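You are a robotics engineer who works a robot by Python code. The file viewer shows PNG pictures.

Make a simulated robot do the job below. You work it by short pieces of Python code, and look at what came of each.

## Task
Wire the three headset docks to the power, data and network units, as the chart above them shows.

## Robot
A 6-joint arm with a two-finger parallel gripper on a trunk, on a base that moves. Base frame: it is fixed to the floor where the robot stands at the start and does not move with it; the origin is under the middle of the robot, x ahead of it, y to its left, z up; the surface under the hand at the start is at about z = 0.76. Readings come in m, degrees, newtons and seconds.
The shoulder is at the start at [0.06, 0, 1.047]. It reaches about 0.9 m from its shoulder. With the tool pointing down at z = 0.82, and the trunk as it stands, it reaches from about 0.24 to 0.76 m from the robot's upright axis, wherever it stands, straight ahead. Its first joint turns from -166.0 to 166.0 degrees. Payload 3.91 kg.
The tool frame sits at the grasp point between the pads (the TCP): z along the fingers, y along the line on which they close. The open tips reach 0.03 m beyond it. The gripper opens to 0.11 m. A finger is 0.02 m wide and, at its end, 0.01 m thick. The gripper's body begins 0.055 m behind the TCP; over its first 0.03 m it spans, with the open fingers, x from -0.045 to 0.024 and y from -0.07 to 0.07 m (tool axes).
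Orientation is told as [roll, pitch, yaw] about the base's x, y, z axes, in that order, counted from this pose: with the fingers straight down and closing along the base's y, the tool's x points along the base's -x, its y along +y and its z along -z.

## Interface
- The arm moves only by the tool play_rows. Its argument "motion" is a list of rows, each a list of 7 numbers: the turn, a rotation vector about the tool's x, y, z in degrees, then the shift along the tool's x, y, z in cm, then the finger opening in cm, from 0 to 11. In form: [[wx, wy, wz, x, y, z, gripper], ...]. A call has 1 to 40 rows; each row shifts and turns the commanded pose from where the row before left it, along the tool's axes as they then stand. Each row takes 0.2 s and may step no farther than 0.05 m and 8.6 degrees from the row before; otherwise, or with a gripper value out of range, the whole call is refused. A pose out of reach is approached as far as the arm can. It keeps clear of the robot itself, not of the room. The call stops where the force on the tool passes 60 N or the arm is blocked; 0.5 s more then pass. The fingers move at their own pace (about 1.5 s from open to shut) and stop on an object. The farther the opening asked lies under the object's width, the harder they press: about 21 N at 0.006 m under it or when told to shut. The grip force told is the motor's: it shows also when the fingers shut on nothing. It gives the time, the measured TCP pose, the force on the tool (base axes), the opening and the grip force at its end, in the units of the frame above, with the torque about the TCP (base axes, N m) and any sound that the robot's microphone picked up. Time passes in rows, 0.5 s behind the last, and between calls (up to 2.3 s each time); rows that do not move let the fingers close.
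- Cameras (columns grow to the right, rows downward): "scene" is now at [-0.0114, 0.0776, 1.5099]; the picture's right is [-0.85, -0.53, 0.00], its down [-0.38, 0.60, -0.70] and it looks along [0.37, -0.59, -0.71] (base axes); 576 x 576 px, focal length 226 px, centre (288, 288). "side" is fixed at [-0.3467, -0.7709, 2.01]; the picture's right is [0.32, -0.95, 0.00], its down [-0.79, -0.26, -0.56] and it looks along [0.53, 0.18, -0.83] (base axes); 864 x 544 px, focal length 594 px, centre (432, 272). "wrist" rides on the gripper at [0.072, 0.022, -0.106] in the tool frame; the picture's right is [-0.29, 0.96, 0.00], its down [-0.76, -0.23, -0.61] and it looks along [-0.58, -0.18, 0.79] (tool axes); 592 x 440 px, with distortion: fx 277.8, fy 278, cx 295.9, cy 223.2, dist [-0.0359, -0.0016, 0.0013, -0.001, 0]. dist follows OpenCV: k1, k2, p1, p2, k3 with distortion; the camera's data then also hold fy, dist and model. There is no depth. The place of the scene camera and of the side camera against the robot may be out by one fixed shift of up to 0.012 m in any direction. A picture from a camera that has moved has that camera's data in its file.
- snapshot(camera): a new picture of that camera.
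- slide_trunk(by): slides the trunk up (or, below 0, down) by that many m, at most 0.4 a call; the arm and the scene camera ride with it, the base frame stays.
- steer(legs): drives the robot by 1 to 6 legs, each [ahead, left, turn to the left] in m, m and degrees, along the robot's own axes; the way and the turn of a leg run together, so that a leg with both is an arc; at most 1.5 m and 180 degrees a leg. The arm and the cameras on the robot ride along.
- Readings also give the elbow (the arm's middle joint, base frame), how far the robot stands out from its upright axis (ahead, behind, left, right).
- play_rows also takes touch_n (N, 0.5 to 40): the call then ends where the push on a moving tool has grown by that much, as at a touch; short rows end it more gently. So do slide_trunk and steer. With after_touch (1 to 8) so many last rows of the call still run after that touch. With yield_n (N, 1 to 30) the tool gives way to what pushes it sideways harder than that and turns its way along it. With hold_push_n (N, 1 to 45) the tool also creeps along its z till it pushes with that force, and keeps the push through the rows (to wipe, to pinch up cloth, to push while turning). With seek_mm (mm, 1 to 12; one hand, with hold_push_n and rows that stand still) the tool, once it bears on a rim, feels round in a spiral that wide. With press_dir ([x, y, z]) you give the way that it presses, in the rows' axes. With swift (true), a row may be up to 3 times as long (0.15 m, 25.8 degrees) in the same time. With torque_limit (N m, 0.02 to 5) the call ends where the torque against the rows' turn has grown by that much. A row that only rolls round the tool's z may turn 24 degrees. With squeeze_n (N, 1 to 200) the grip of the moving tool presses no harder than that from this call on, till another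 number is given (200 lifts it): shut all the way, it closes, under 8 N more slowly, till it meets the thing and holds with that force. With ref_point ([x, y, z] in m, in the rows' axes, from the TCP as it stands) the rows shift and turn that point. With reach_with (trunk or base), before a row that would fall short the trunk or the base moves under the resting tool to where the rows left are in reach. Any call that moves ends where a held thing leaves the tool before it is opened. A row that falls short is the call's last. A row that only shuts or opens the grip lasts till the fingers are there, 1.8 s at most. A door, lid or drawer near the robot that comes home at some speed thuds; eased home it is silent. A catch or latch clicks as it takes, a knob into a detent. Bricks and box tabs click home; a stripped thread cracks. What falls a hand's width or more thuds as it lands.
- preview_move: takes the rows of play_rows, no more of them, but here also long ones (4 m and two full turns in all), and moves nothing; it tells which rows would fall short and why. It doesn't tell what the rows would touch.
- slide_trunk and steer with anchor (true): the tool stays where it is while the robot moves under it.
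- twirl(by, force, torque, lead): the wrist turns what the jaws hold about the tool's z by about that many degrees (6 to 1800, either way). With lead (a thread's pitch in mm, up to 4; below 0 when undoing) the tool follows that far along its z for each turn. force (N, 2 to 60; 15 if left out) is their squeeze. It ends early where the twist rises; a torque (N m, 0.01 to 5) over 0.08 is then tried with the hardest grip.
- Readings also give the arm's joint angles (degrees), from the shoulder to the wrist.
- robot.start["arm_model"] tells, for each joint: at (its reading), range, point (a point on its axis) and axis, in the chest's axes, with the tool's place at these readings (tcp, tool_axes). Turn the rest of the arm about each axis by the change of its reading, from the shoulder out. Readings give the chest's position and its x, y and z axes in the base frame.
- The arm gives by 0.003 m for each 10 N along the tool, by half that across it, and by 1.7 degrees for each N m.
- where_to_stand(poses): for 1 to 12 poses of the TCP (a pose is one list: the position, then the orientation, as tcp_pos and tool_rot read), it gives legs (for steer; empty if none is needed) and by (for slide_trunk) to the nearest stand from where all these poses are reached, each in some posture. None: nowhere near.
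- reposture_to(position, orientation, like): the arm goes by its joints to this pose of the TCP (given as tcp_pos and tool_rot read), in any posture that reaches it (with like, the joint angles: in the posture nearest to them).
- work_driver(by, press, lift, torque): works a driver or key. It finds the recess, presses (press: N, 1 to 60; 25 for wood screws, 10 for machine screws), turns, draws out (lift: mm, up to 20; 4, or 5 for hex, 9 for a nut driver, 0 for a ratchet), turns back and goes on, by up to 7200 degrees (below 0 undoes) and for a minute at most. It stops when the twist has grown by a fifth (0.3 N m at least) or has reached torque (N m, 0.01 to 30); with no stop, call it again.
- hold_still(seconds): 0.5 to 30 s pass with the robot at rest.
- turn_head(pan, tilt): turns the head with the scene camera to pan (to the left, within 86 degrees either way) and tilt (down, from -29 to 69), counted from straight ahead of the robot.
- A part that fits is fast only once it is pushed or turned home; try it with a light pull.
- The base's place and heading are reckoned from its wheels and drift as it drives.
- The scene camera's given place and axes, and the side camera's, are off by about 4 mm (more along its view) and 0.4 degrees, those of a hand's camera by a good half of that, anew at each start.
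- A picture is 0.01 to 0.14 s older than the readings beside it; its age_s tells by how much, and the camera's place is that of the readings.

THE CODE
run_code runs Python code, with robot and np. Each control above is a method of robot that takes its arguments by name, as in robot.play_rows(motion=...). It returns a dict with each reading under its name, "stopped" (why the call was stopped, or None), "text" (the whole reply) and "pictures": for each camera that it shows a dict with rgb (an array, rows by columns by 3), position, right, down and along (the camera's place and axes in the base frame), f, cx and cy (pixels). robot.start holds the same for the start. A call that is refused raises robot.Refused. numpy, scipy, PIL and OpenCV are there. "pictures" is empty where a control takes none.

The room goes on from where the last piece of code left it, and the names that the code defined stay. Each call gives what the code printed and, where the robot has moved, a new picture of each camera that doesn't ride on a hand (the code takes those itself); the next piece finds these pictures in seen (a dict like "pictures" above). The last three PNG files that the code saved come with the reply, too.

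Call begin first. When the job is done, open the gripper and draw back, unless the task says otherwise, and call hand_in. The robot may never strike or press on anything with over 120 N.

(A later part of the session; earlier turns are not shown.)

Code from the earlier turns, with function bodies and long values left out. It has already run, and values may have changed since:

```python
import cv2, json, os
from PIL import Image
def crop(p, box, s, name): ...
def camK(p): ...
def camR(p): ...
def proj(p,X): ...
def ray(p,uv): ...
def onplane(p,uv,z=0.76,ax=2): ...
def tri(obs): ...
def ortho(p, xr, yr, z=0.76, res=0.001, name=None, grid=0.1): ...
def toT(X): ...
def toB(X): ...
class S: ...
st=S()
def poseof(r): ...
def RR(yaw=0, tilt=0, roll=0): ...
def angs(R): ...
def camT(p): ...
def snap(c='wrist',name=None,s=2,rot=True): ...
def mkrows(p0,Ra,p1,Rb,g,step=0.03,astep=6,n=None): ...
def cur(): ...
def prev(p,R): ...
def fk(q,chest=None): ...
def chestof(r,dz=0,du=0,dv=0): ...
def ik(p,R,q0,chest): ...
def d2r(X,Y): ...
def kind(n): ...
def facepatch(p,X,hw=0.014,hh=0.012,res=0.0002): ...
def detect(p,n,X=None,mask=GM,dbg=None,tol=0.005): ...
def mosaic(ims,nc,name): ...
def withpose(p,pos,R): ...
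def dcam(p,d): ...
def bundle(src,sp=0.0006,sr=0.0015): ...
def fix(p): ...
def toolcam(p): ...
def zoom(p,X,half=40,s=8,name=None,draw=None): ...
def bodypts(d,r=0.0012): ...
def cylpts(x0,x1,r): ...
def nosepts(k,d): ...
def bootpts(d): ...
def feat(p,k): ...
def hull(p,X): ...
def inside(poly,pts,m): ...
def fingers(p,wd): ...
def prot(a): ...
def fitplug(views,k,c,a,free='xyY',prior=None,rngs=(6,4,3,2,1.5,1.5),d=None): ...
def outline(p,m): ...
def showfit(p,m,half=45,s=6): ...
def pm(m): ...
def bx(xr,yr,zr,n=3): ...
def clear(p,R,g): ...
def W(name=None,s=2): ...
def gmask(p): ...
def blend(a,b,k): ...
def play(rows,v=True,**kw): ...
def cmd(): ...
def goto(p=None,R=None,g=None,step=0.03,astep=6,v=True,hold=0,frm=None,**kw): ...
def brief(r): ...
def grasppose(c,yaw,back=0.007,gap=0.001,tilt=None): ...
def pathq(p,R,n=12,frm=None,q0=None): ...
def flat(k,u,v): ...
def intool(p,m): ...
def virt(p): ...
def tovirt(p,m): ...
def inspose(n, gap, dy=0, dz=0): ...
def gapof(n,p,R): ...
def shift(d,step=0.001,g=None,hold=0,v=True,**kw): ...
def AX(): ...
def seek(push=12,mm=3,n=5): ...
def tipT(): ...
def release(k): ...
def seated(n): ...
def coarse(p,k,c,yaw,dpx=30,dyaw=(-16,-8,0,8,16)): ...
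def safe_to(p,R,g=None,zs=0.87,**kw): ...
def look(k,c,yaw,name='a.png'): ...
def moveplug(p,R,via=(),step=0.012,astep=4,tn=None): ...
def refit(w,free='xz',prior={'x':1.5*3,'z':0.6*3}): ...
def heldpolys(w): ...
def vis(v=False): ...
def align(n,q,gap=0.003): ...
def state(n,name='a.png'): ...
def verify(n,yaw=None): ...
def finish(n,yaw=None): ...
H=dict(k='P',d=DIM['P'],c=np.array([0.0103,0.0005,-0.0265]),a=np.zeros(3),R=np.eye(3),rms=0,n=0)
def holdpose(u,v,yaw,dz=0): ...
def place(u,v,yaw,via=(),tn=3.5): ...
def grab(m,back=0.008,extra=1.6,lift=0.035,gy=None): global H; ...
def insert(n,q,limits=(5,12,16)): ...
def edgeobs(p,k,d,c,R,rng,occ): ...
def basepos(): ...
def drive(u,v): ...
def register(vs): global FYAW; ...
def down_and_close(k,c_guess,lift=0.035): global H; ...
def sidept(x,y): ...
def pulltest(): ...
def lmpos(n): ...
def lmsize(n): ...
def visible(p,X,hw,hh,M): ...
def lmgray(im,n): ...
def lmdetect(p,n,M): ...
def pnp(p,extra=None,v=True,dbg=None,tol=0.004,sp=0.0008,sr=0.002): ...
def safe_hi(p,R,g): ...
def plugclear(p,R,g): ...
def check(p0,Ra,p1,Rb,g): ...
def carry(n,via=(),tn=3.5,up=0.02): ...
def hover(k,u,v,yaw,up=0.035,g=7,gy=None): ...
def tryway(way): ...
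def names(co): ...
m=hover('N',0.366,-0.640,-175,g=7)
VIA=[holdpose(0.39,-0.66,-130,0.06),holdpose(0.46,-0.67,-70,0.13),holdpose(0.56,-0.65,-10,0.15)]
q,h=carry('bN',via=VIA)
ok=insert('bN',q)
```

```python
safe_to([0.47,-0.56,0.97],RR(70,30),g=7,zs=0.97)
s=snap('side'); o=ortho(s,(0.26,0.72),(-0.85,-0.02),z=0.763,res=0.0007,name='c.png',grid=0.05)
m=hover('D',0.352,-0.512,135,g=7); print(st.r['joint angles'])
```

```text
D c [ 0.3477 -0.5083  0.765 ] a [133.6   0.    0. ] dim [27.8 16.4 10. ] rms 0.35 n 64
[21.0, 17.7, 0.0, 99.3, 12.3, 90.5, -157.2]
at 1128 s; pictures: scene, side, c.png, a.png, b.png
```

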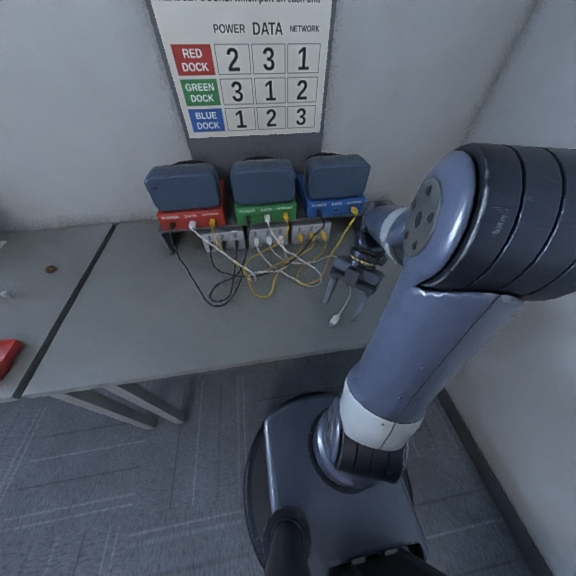

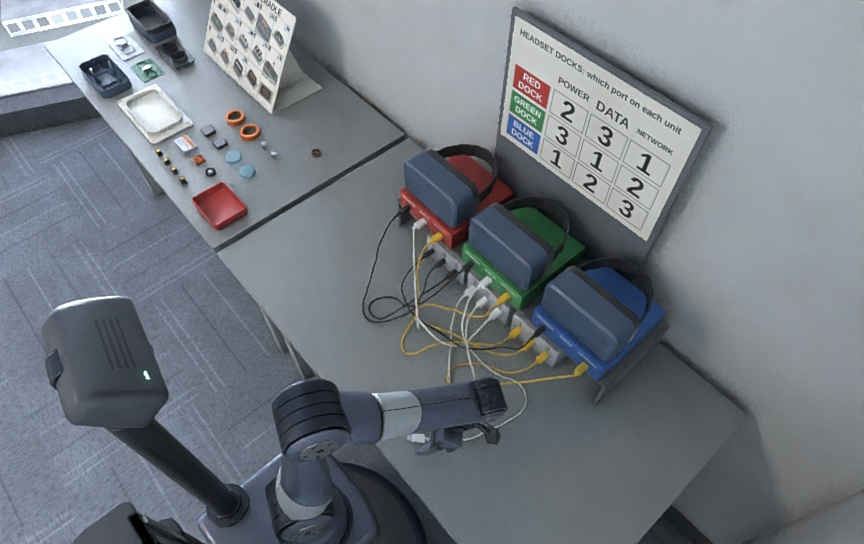

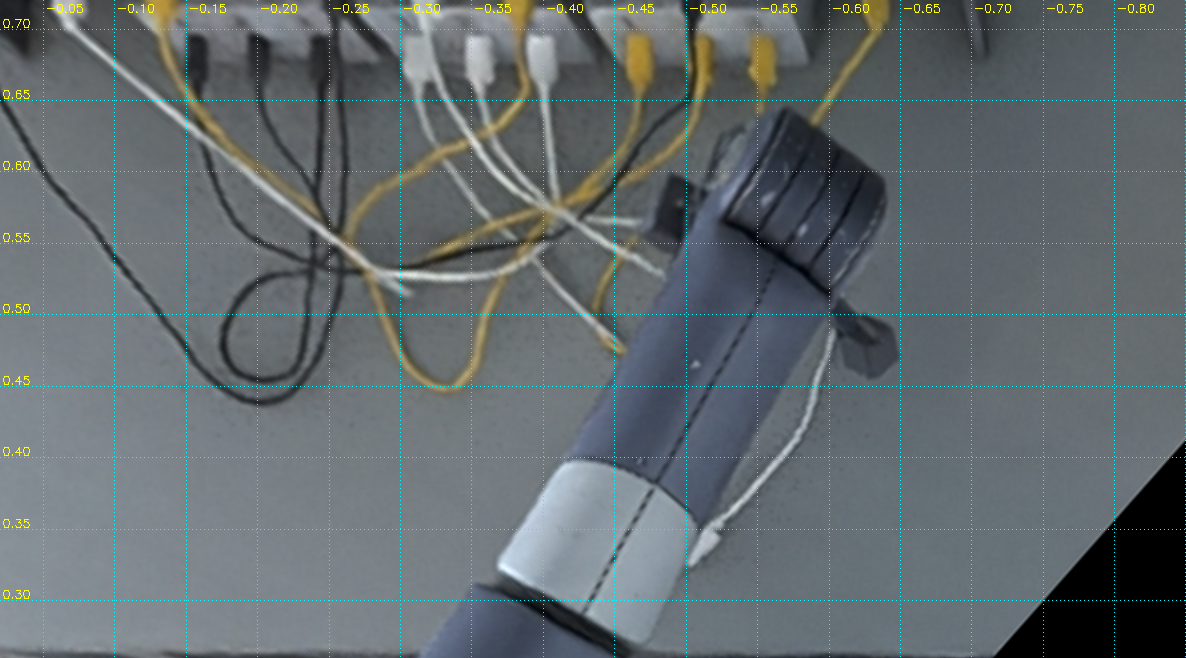

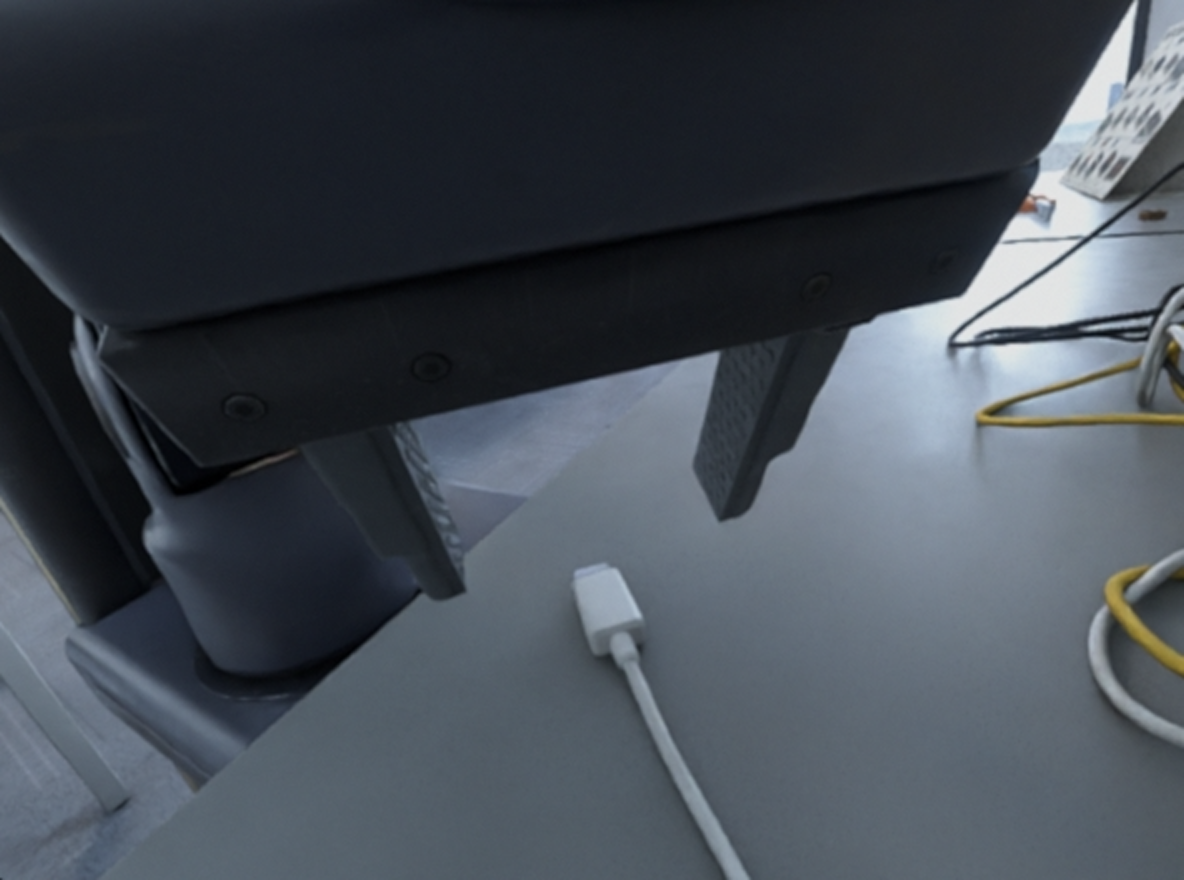

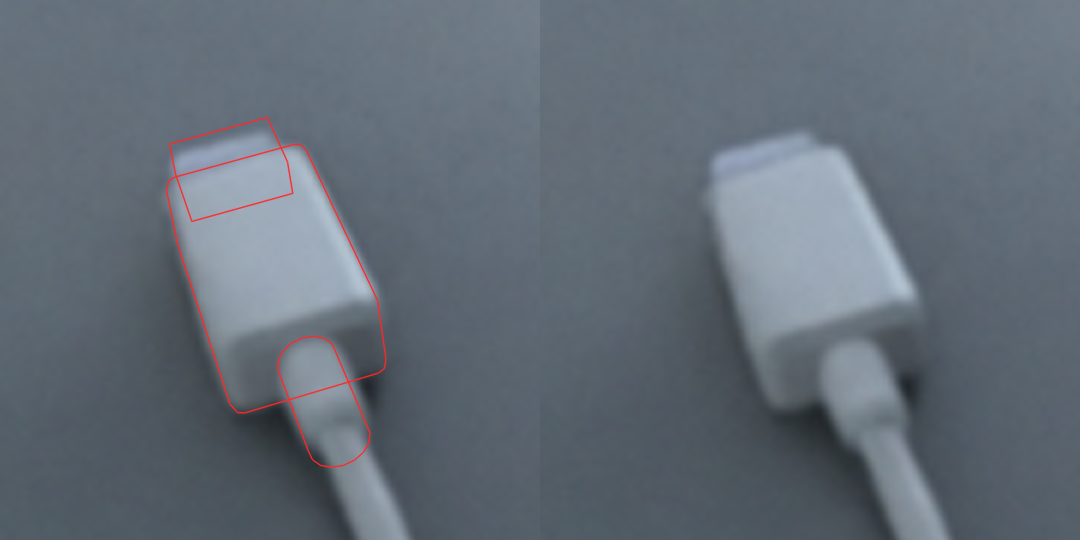

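```python
grab(m); print(H['c'], st.r['gripper_width'])
VIA=[holdpose(0.39,-0.53,100,0.08),holdpose(0.47,-0.56,45,0.15),holdpose(0.57,-0.585,5,0.16)]
q,h=carry('bD',via=VIA)
```

```text
p=[ 0.3599 -0.5189  0.7908] ang=[133.7  30.    0. ] F=[-0.8 -0.1  0.5] w=0.0323 gf=0.3 | stopped in row 9: the force on the tool changed by as much as was asked; the commanded pose now lies on the row's line, as far along as the tool got
D c [ 0.0159  0.001  -0.0265] a [-0.3  0.   0. ] dim [27.8 16.4 10. ] rms 0.61 n 59
p=[ 0.3593 -0.5186  0.7909] ang=[133.7  30.1   0. ] F=[0.1 0.5 1.9] w=0.0161 gf=20.9 | mean force: [0.45, -0.11, 1.65]
inhand [ 0.   0.  -0.2] D c [ 0.0159  0.0005 -0.0267] a [0. 0. 0.] dim [27.8 16.4 10. ] rms 0.04 n 2
z 0.7907
[ 0.0159  0.0005 -0.0265] 0.0159
p=[ 0.6287 -0.5807  0.9085] ang=[ 0.1 30.  -0.1] F=[ 0.2 -0.8 -0.3] w=0.0164 gf=21.4 | mean force: [0.4, -0.03, -0.17]
pnp #D3 #N1 #N3 d [-0.4  0.1  0.9] [ 0.02 -0.    0.03] res [0.  0.1 0.1]
inhand [-1.  0.  0.] D c [ 0.0149  0.0005 -0.0265] a [0. 0. 0.] dim [27.8 16.4 10. ] rms 0.16 n 13
at 1151 s; pictures: scene, side, c.png, a.png, b.png
```

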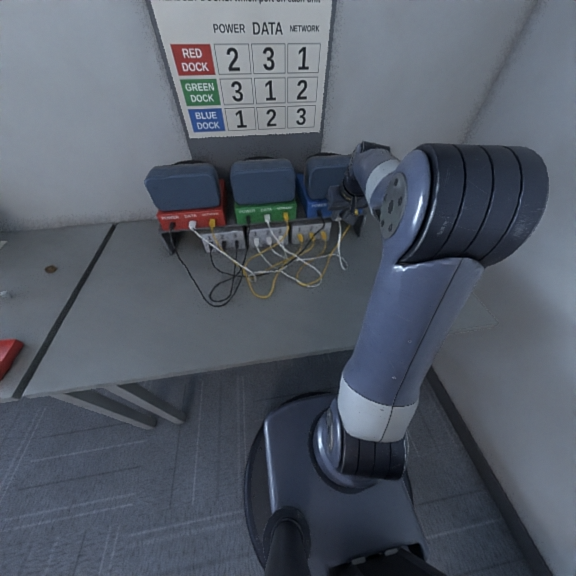

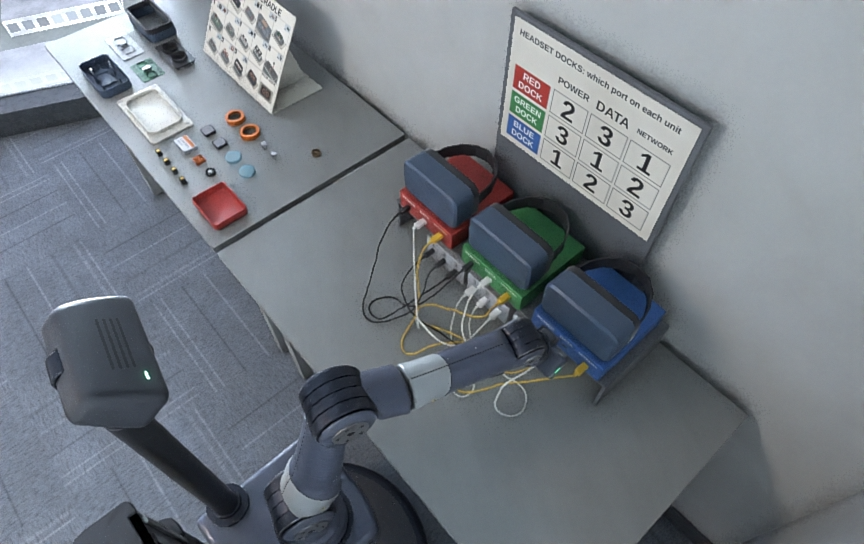

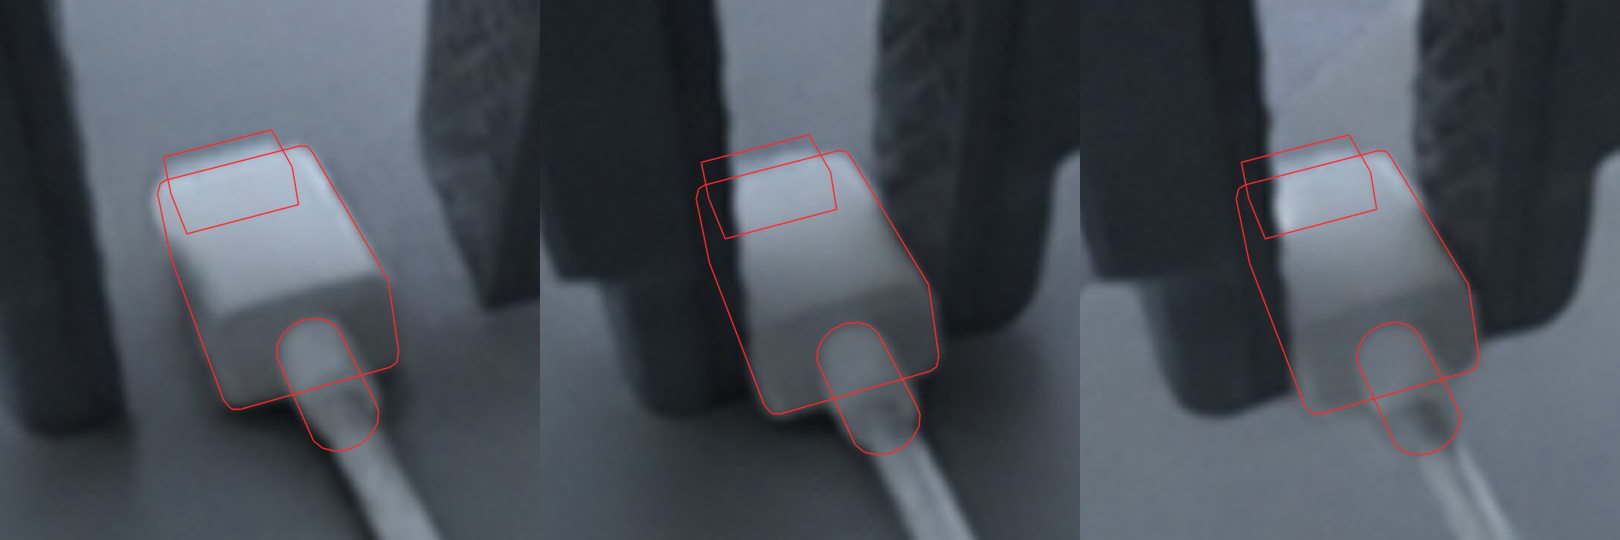

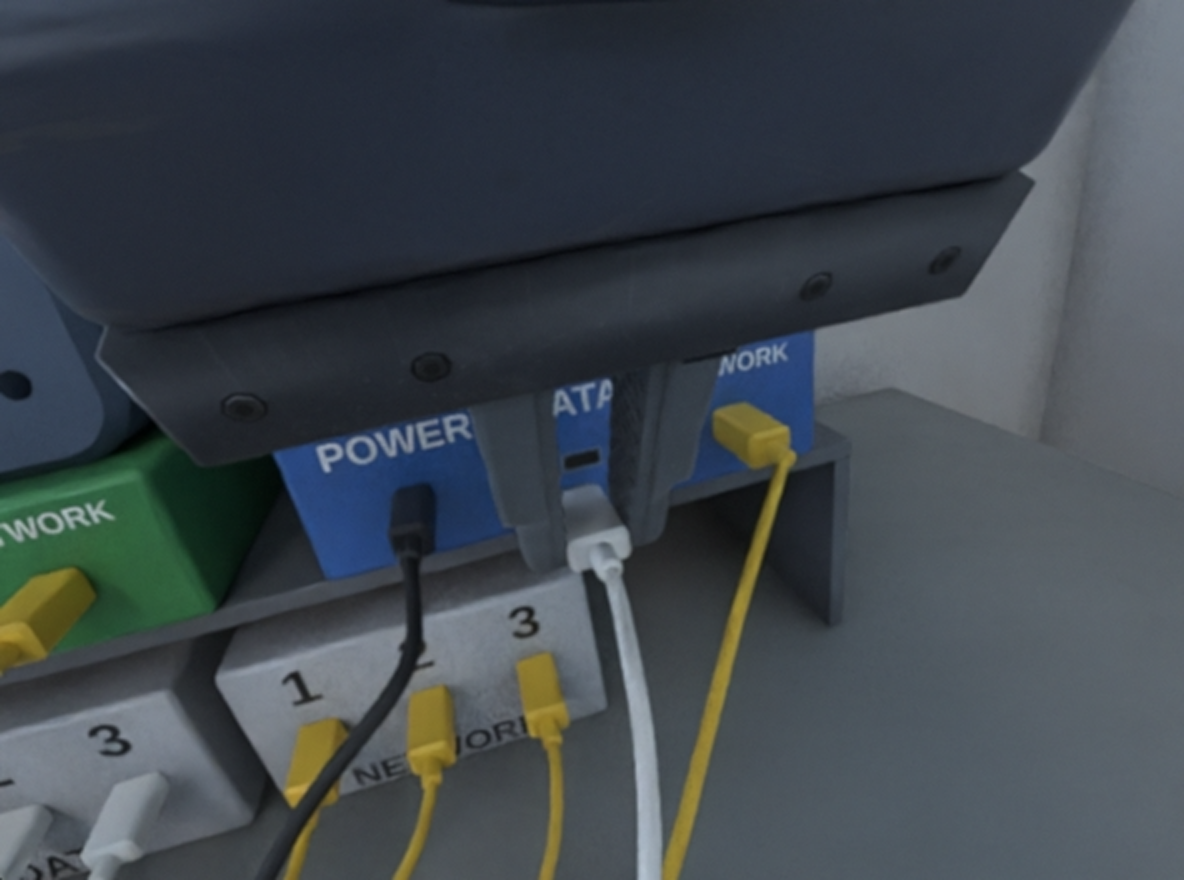

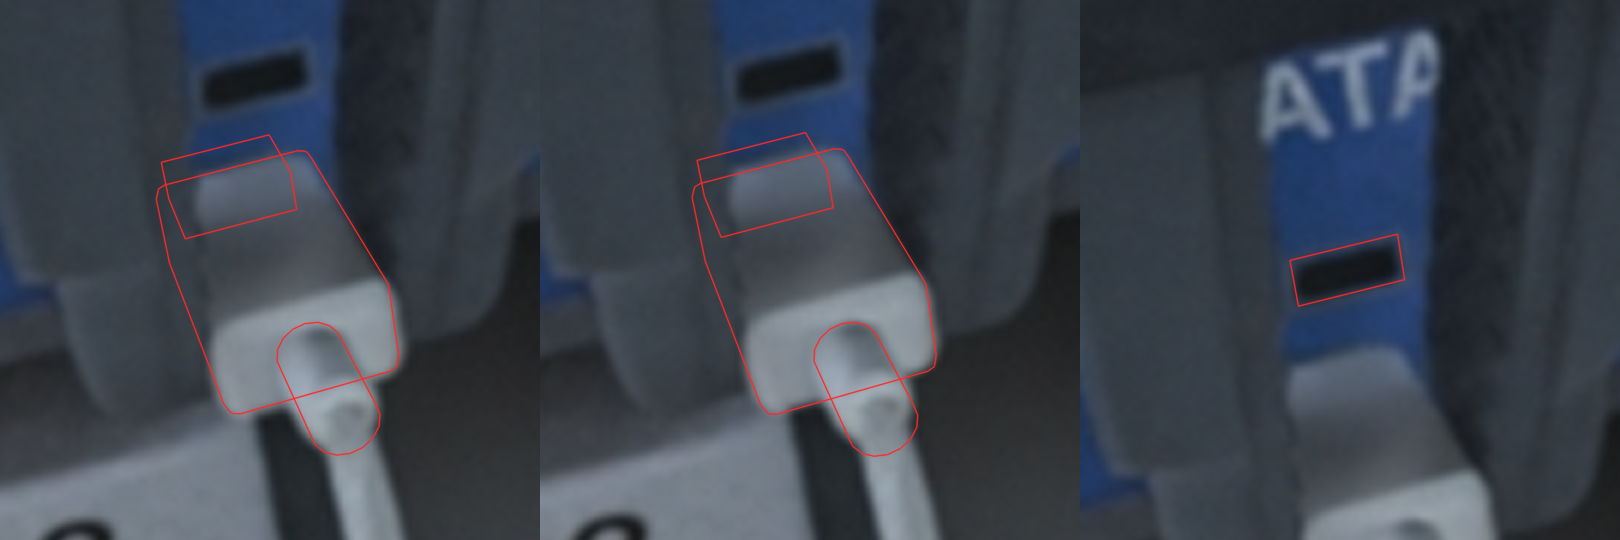

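```python
ok=insert('bD',q); print(ok)
if ok: finish('bD')
```

```text
align [-2.9 -0.1  0.7] [ 0.1 30.  -0.2] 4
align [-3.3 -0.8  0.1] [ 0.1 30.   0.4] 4
p=[ 0.6484 -0.5889  0.9115] ang=[ 0.3 29.5  0. ] F=[-0.2 -0.5 -0.6] w=0.0161 gf=20.9 | stopped in row 12: the force on the tool changed by as much as was asked; the commanded pose now lies on the row's line, as far along as the tool got
tip in port [4.1 0.1 0.3] [ 0.3 29.5 -0.1]
p=[ 0.6545 -0.5888  0.9112] ang=[ 0.4 29.5 -0.1] F=[-3.1 -0.8  0.8] w=0.0161 gf=21.5 | heard: snap | stopped in row 15: the force on the tool changed by as much as was asked; the commanded pose now lies on the row's line, as far along as the tool got
tip in port [10.4 -0.1 -0.2] [ 0.3 29.5 -0.1]
tip in port [10.2  0.1  0.3] [ 0.3 29.5 -0.2]
True
p=[ 0.6543 -0.5889  0.9109] ang=[ 0.2 30.   0.3] F=[ 1.2 -1.5 -0.2] w=0.0161 gf=21.6 | stopped in row 7: the force on the tool changed by as much as was asked; the commanded pose now lies on the row's line, as far along as the tool got
p=[ 0.6542 -0.589   0.9109] ang=[ 0.3 30.1  0.2] F=[ 0.8 -0.8 -0.3] w=0.0161 gf=21.2 | stopped in row 4: the force on the tool changed by as much as was asked; the commanded pose now lies on the row's line, as far along as the tool got
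pull: stopped True moved mm [ 0.3 -0.1 -0.6] F [ 0.8 -0.8 -0.3]
p=[ 0.6437 -0.5879  0.9458] ang=[ 0.3 30.   0.3] F=[ 0.2 -1.1 -0.2] w=0.0259 gf=0.1
pnp #N2 #bP #bD d [-0.7  0.8  0.4] [ 0.02 -0.    0.04] res [0.  0.2 0.1]
bD off seat mm [-1.  0.  1.] pitch 0.1 50
at 1169 s; pictures: scene, side, a.png, b.png
```

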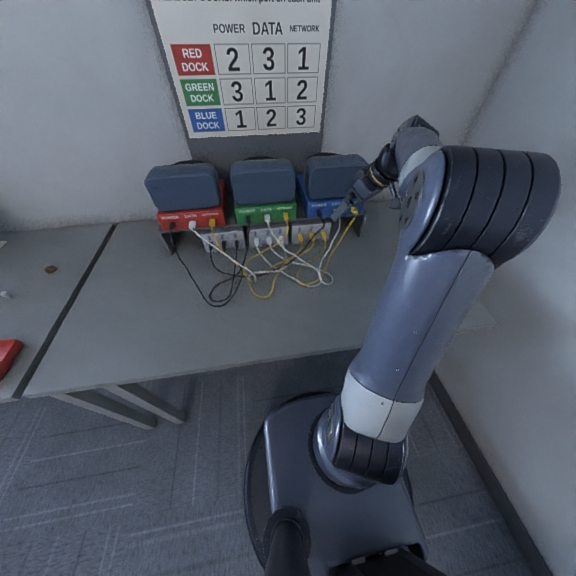

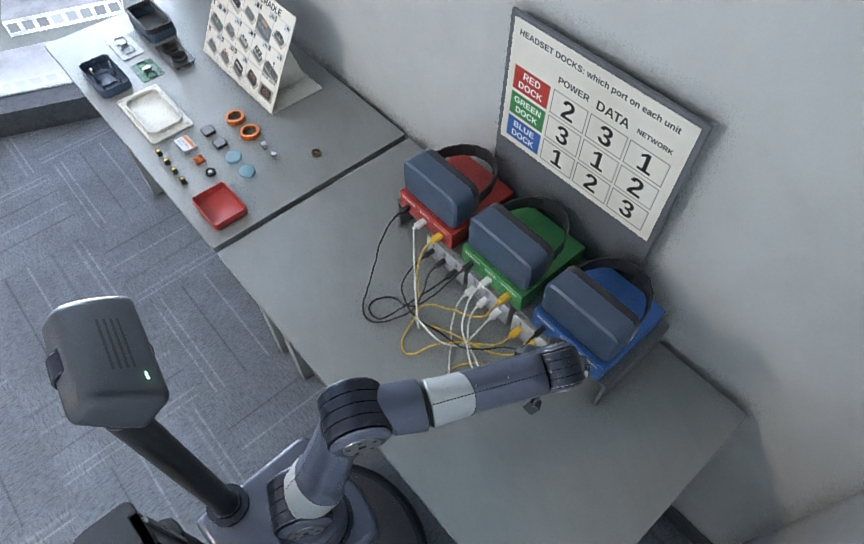

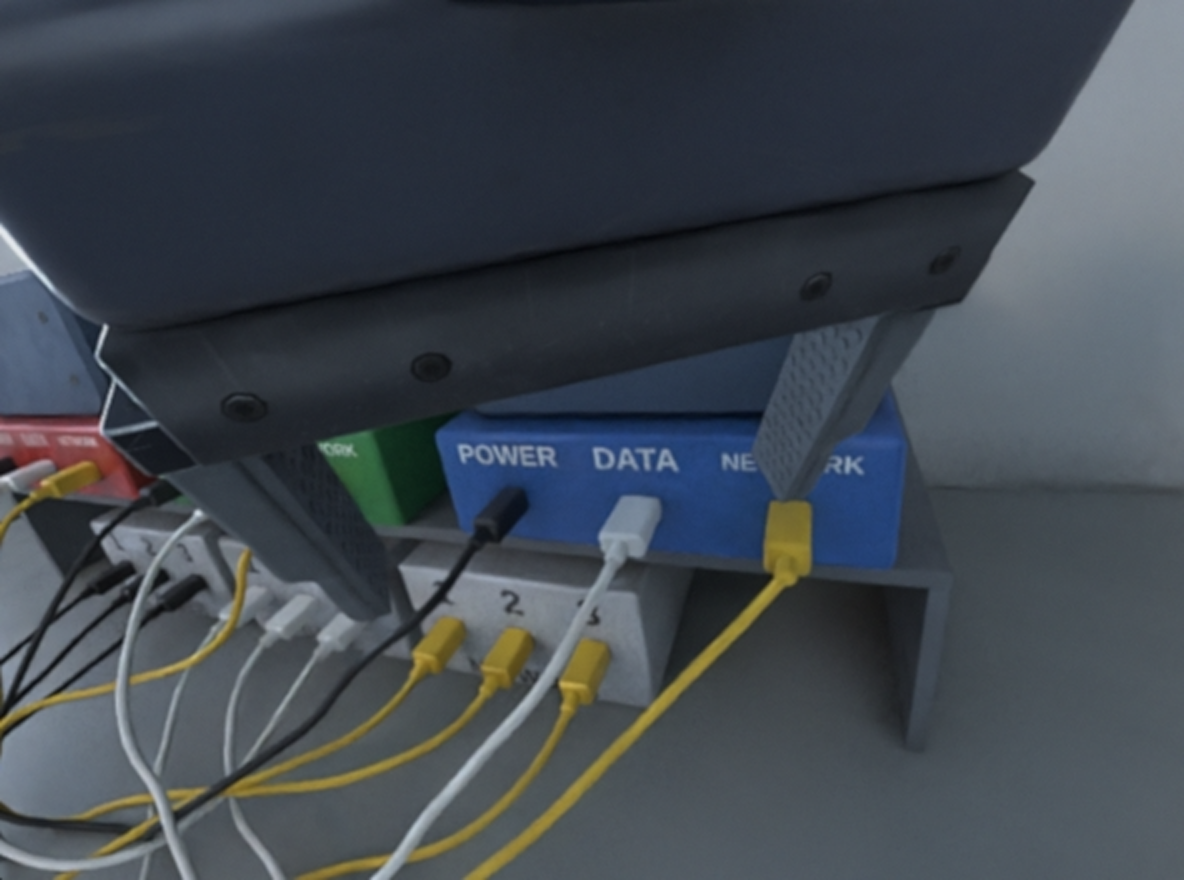

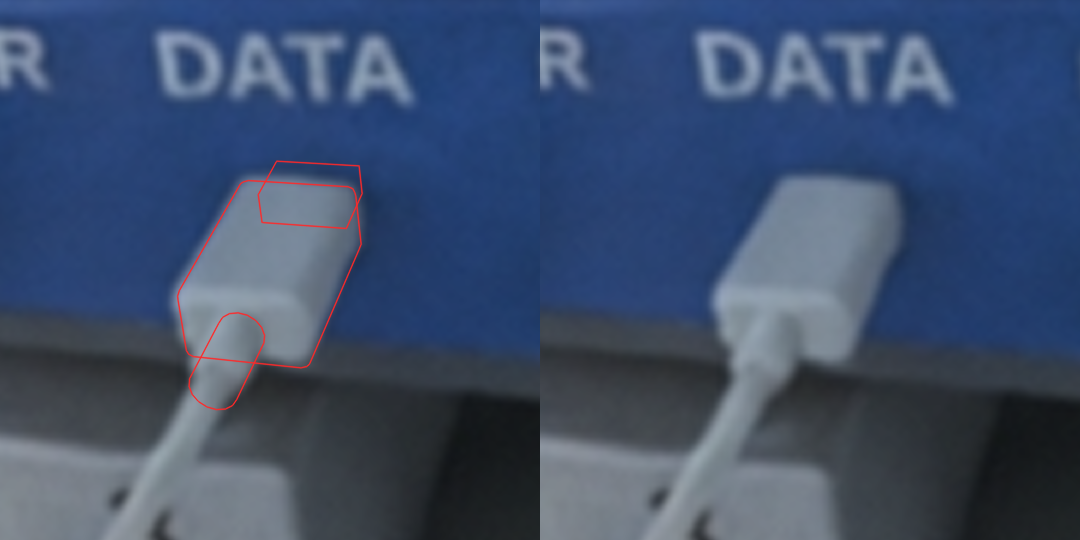

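```python
FV=[]
for v_,y_ in [(-0.62,25),(-0.53,0),(-0.45,-20),(-0.40,20),(-0.30,-20),(-0.25,20),(-0.17,0),(-0.10,-20)]:
    goto([0.585,v_,0.955],RR(y_,28),g=11,hold=2,v=False); w_=W(); FV.append(pnp(w_,[]))
```

```text
pnp #N2 #bP #bD d [-0.6  0.7  0.2] [0.   0.   0.04] res [0.1 0.2 0.1]
pnp #D1 #D2 #D3 #N1 #N2 #N3 #bP #bD d [-0.3 -0.   0.5] [-0.   -0.    0.01] res [0.1 0.  0.1 0.  0.1 0.  0.2 0.1]
pnp #D1 #D3 #N1 #N2 #bP #bD d [-0.9  0.1 -0. ] [-0.03  0.02  0.03] res [0.1 0.  0.  0.  0.  0.1]
pnp #D1 #D2 #D3 #N1 #N2 #N3 #rD #gP #gN #bP #bD d [-0.3  0.2  0.3] [ 0.04 -0.   -0.07] res [0.1 0.1 0.1 0.1 0.1 0.2 0.  0.1 0.1 0.2 0. ]
pnp #P1 #P2 #P3 #D2 #rN #gP #gN d [0.1 0.3 0. ] [ 0.   -0.05  0.03] res [0.  0.1 0.1 0.1 0.1 0.  0.1]
pnp #P2 #P3 #D2 #N1 #rN #gN d [-1.   0.6 -0.2] [ 0.04 -0.02 -0.06] res [0.2 0.1 0.1 0.  0.2 0.1]
pnp #P3 #rD #rN #gN d [-0.8 -0.2 -0.3] [-0.05  0.01 -0.05] res [0.2 0.1 0.2 0. ]
pnp #rD #rN d [-0.4 -0.7 -0. ] [ 0.01  0.01 -0.04] res [0.1 0.1]
at 1182 s; pictures: scene, side
```

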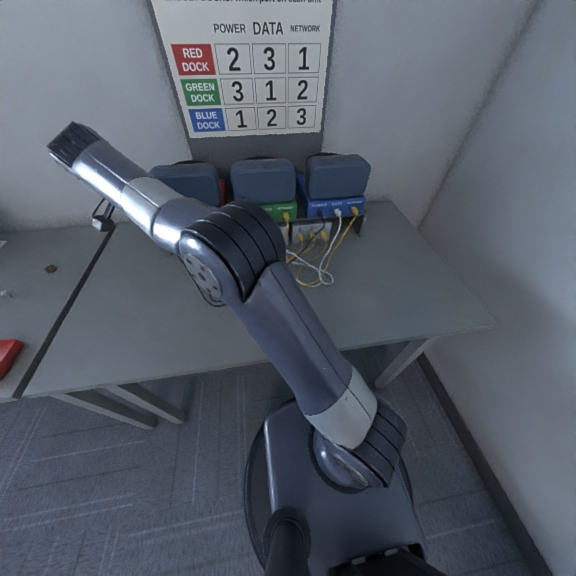

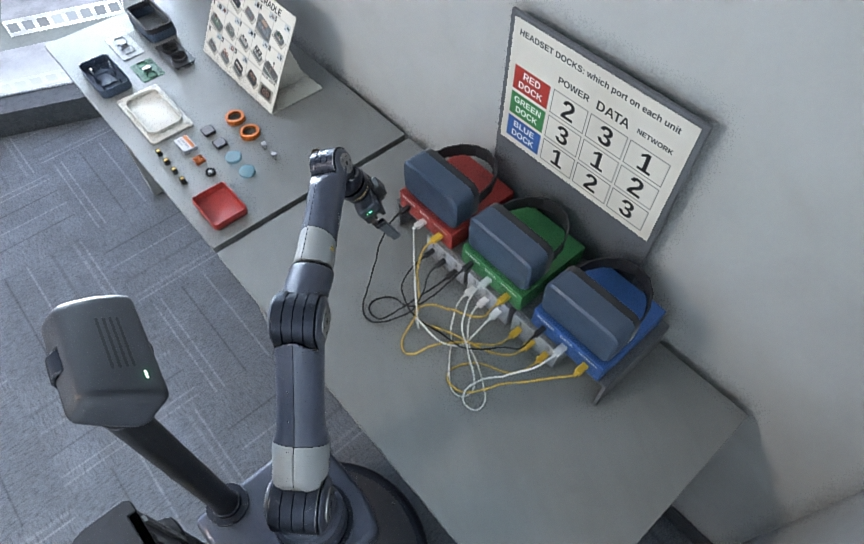

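```python
from PIL import ImageDraw
def bestviews(n):
    s_=seated(n); out=[]
    for i_,p_ in enumerate(FV):
        pts=np.vstack(outline(p_,s_)); M=cv2.dilate(gmask(p_),np.ones((5,5),np.uint8))
        if pts[:,0].min()<8 or pts[:,0].max()>583 or pts[:,1].min()<8 or pts[:,1].max()>431: continue
        if M[pts[:,1].astype(int),pts[:,0].astype(int)].any(): continue
        a_=proj(p_,s_['c'])[0]; b_=proj(p_,s_['c']+AX()*0.01)[0]
        out.append((np.linalg.norm(a_-b_),i_))
    return [i_ for _,i_ in sorted(out,reverse=True)]
for nm,names_ in (('a.png',['rP','rD','rN','gP','gD','gN','bP','bD','bN']),('b.png',['P1','P2','P3','D1','D2','D3','N1','N2','N3'])):
    tiles=[]
    for n in names_:
        s_=seated(n); bv=bestviews(n); offs=[]
        for i_ in bv[:3]:
            mm=fitplug([FV[i_]],s_['k'],s_['c'],s_['a'],'xz',rngs=(3,2,1.5)); offs.append((round((mm['c']-s_['c'])[0]*1000,1),mm['n']))
        print(n,bv,offs)
        im=Image.fromarray(zoom(FV[bv[0]],s_['c'],32,6,draw=outline(FV[bv[0]],s_)[:1])[0]); ImageDraw.Draw(im).text((5,5),n,fill=(255,255,0)); tiles.append(np.array(im))
    mosaic(tiles,3,nm)
```

```text
Traceback (most recent call last):
  File "code116", line 14, in <module>
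    s_=seated(n); bv=bestviews(n); offs=[]
                     ~~~~~~~~~^^^
  File "code116", line 5, in bestviews
    pts=np.vstack(outline(p_,s_)); M=cv2.dilate(gmask(p_),np.ones((5,5),np.uint8))
                  ~~~~~~~^^^^^^^
  File "code18", line 77, in outline
    X=m['c']+X@m['R'].T;h,_=hull(p,X);out.append(X[np.r_[h,h[0]]])
                            ~~~~^^^^^
  File "code18", line 23, in hull
    uv=proj(p,X); return ConvexHull(uv).vertices,uv
                         ~~~~~~~~~~^^^^
scipy.spatial._qhull.QhullError: QH6421 qhull internal error (qh_maxsimplex): qh.MAXwidth required for qh_maxsimplex.  Used to estimate determinate

While executing:  | qhull i Qt
Options selected for Qhull 2020.2.r 2020/08/31:
  run-id 895322995  incidence  Qtriangulate  _pre-merge  _zero-centrum
  _max-width  0  Error-roundoff 8.6e-12  _one-merge 4.3e-11
  _near-inside 2.1e-10  Visible-distance 1.7e-11  U-max-coplanar 1.7e-11
  Width-outside 3.4e-11  _wide-facet 1e-10  _maxoutside 5.1e-11

A Qhull internal error has occurred.  Please send the input and output to
qhull_bug@qhull.org. If you can duplicate the error with logging ('T4z'), please
include the log file.
at 1182 s; pictures: none, as the robot has not moved
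```

```python
def bestviews(n):
    s_=seated(n); out=[]
    for i_,p_ in enumerate(FV):
        a_=proj(p_,s_['c'])[0]
        if not(20<a_[0]<572 and 20<a_[1]<420): continue
        pts=proj(p_,np.vstack(outline(p_,s_))); M=cv2.dilate(gmask(p_),np.ones((5,5),np.uint8))
        if pts[:,0].min()<8 or pts[:,0].max()>583 or pts[:,1].min()<8 or pts[:,1].max()>431: continue
        if M[pts[:,1].astype(int),pts[:,0].astype(int)].any(): continue
        b_=proj(p_,s_['c']+AX()*0.01)[0]
        out.append((np.linalg.norm(a_-b_),i_))
    return [i_ for _,i_ in sorted(out,reverse=True)]
for nm,names_ in (('a.png',['rP','rD','rN','gP','gD','gN','bP','bD','bN']),('b.png',['P1','P2','P3','D1','D2','D3','N1','N2','N3'])):
    tiles=[]
    for n in names_:
        s_=seated(n); bv=bestviews(n); offs=[]
        for i_ in bv[:3]:
            try: mm=fitplug([FV[i_]],s_['k'],s_['c'],s_['a'],'xz',rngs=(3,2,1.5)); offs.append((float(round((mm['c']-s_['c'])[0]*1000,1)),mm['n']))
            except Exception as e_: offs.append(None)
        print(n,bv,offs)
        im=Image.fromarray(zoom(FV[bv[0]],s_['c'],32,6,draw=outline(FV[bv[0]],s_)[:1])[0]); ImageDraw.Draw(im).text((5,5),n,fill=(255,255,0)); tiles.append(np.array(im))
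    mosaic(tiles,3,nm)
```

```text
rP [7] [(0.5, 58)]
rD [3, 7, 6] [(-0.2, 51), (-0.4, 44), (-2.2, 47)]
rN [4, 7, 5, 6] [(1.7, 83), (-0.1, 55), (1.8, 58)]
gP [2, 0, 4] [(1.7, 85), (0.7, 46), (0.8, 54)]
gD [1, 6, 2, 5, 4, 3] [(-0.2, 59), (-1.1, 46), (-1.1, 60)]
gN [5, 6, 2, 3] [(0.3, 76), (0.2, 61), (-0.9, 66)]
bP [3, 2, 0, 1] [(1.1, 58), (1.1, 48), (1.5, 46)]
bD [3, 1, 0] [(0.2, 59), (0.5, 41), (-0.8, 41)]
bN [0, 7] [(-3.8, 59), (0.6, 30)]
P1 [3, 5, 6, 7] [(0.8, 52), (1.9, 41), (-5.8, 51)]
P2 [3, 0, 6, 5, 7] [(1.0, 50), (-0.2, 45), (-0.6, 50)]
P3 [4, 0, 3, 6, 5, 7] [(-3.1, 57), (-0.4, 42), (-0.2, 51)]
D1 [1, 0, 5, 6, 4, 3] [(0.3, 45), (-0.3, 39), (0.8, 37)]
D2 [1, 5, 6, 0, 3, 4] [(0.9, 50), (-1.0, 48), (-0.8, 40)]
D3 [5, 1, 2, 6, 3, 4] [(-1.1, 53), (0.5, 50), (-4.4, 49)]
N1 [6, 3, 1, 2, 4, 7] [(0.2, 47), (-0.7, 61), (0.9, 59)]
N2 [3, 1, 0, 2, 7] [(1.3, 62), (3.5, 48), (-0.4, 53)]
N3 [3, 1, 0, 2, 7] [(0.6, 56), (1.2, 54), (0.5, 53)]
at 1182 s; pictures: a.png, b.png
```

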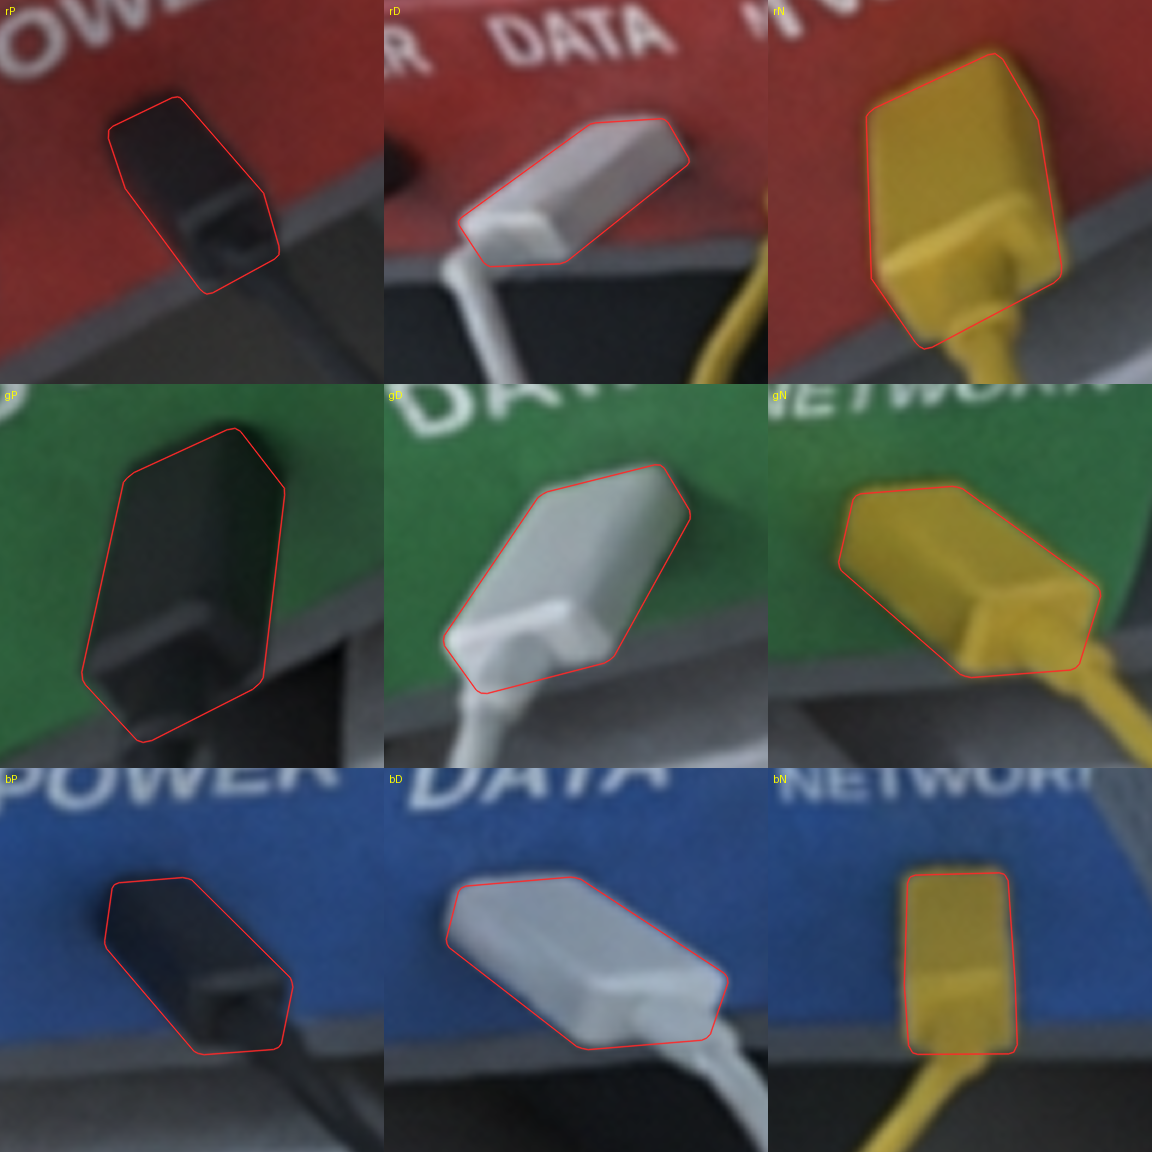

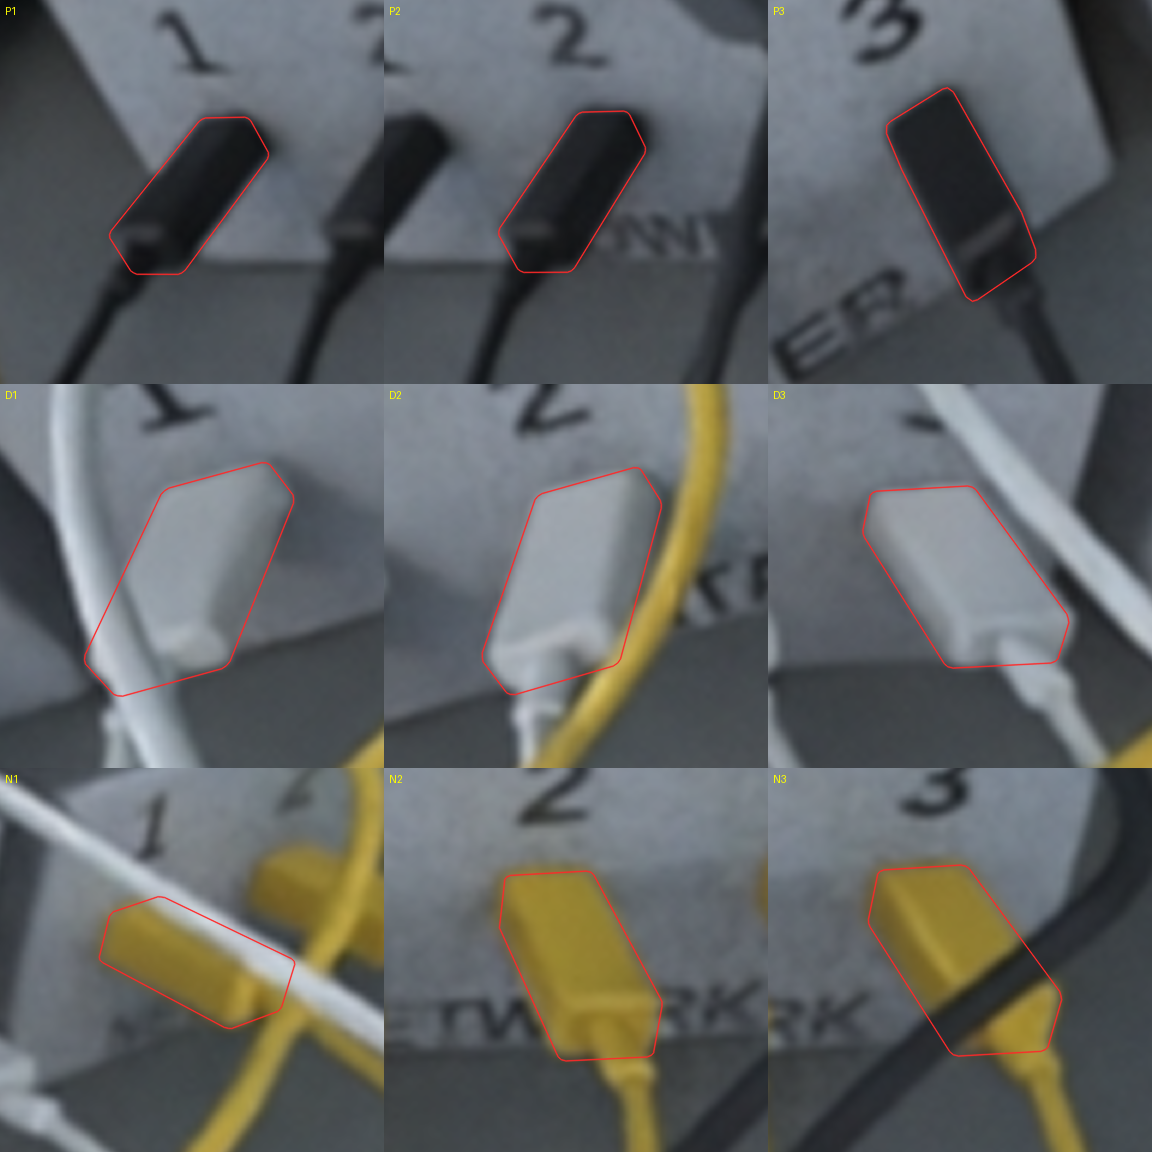

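```python
goto([0.52,-0.12,0.99],RR(-10,25),g=11,v=False)
goto([0.48,-0.36,1.03],RR(0,12),g=11,hold=2,v=False); w=W('a.png')
goto([0.40,-0.72,1.06],RR(0,0),g=11,hold=2,v=False)
r=robot.hold_still(seconds=5); st.r=r; print(r['text'])
s=snap('side'); o=ortho(s,(0.35,0.80),(-0.75,0.05),z=0.78,res=0.0006,name='b.png')
```

```text
time: 1194.6
tcp_pos: [-0.0157, -0.8231, 1.0564]
tool_rot: [0.1, -0.2, -30.1]
force: [-0.6, -0.2, -1.7]
mean force: [0.11, -0.03, 0.12]
moment: [-0.01, 0.0, 0.03]
gripper_width: 0.1097
grip_force: 0.2
joint angles: [40.2, 15.6, 0.0, 56.4, 0.2, 107.9, -38.3]
elbow: [-0.1377, -0.5155, 1.1891]
trunk travel left (down, up): [-0.268, 0.322]
robot x, y, heading: [-0.2144, -0.4229, -28.4]
stands out: [0.419, 0.296, 0.296, 0.327]
chest position: [-0.2154, -0.4247, 0.829]
chest axes: [[0.8797, -0.4754, -0.0003], [0.4754, 0.8797, 0.0], [0.0002, -0.0002, 1.0]]
head pan, tilt: [-10.1, 49.9]
at 1195 s; pictures: scene, side, a.png, b.png
```

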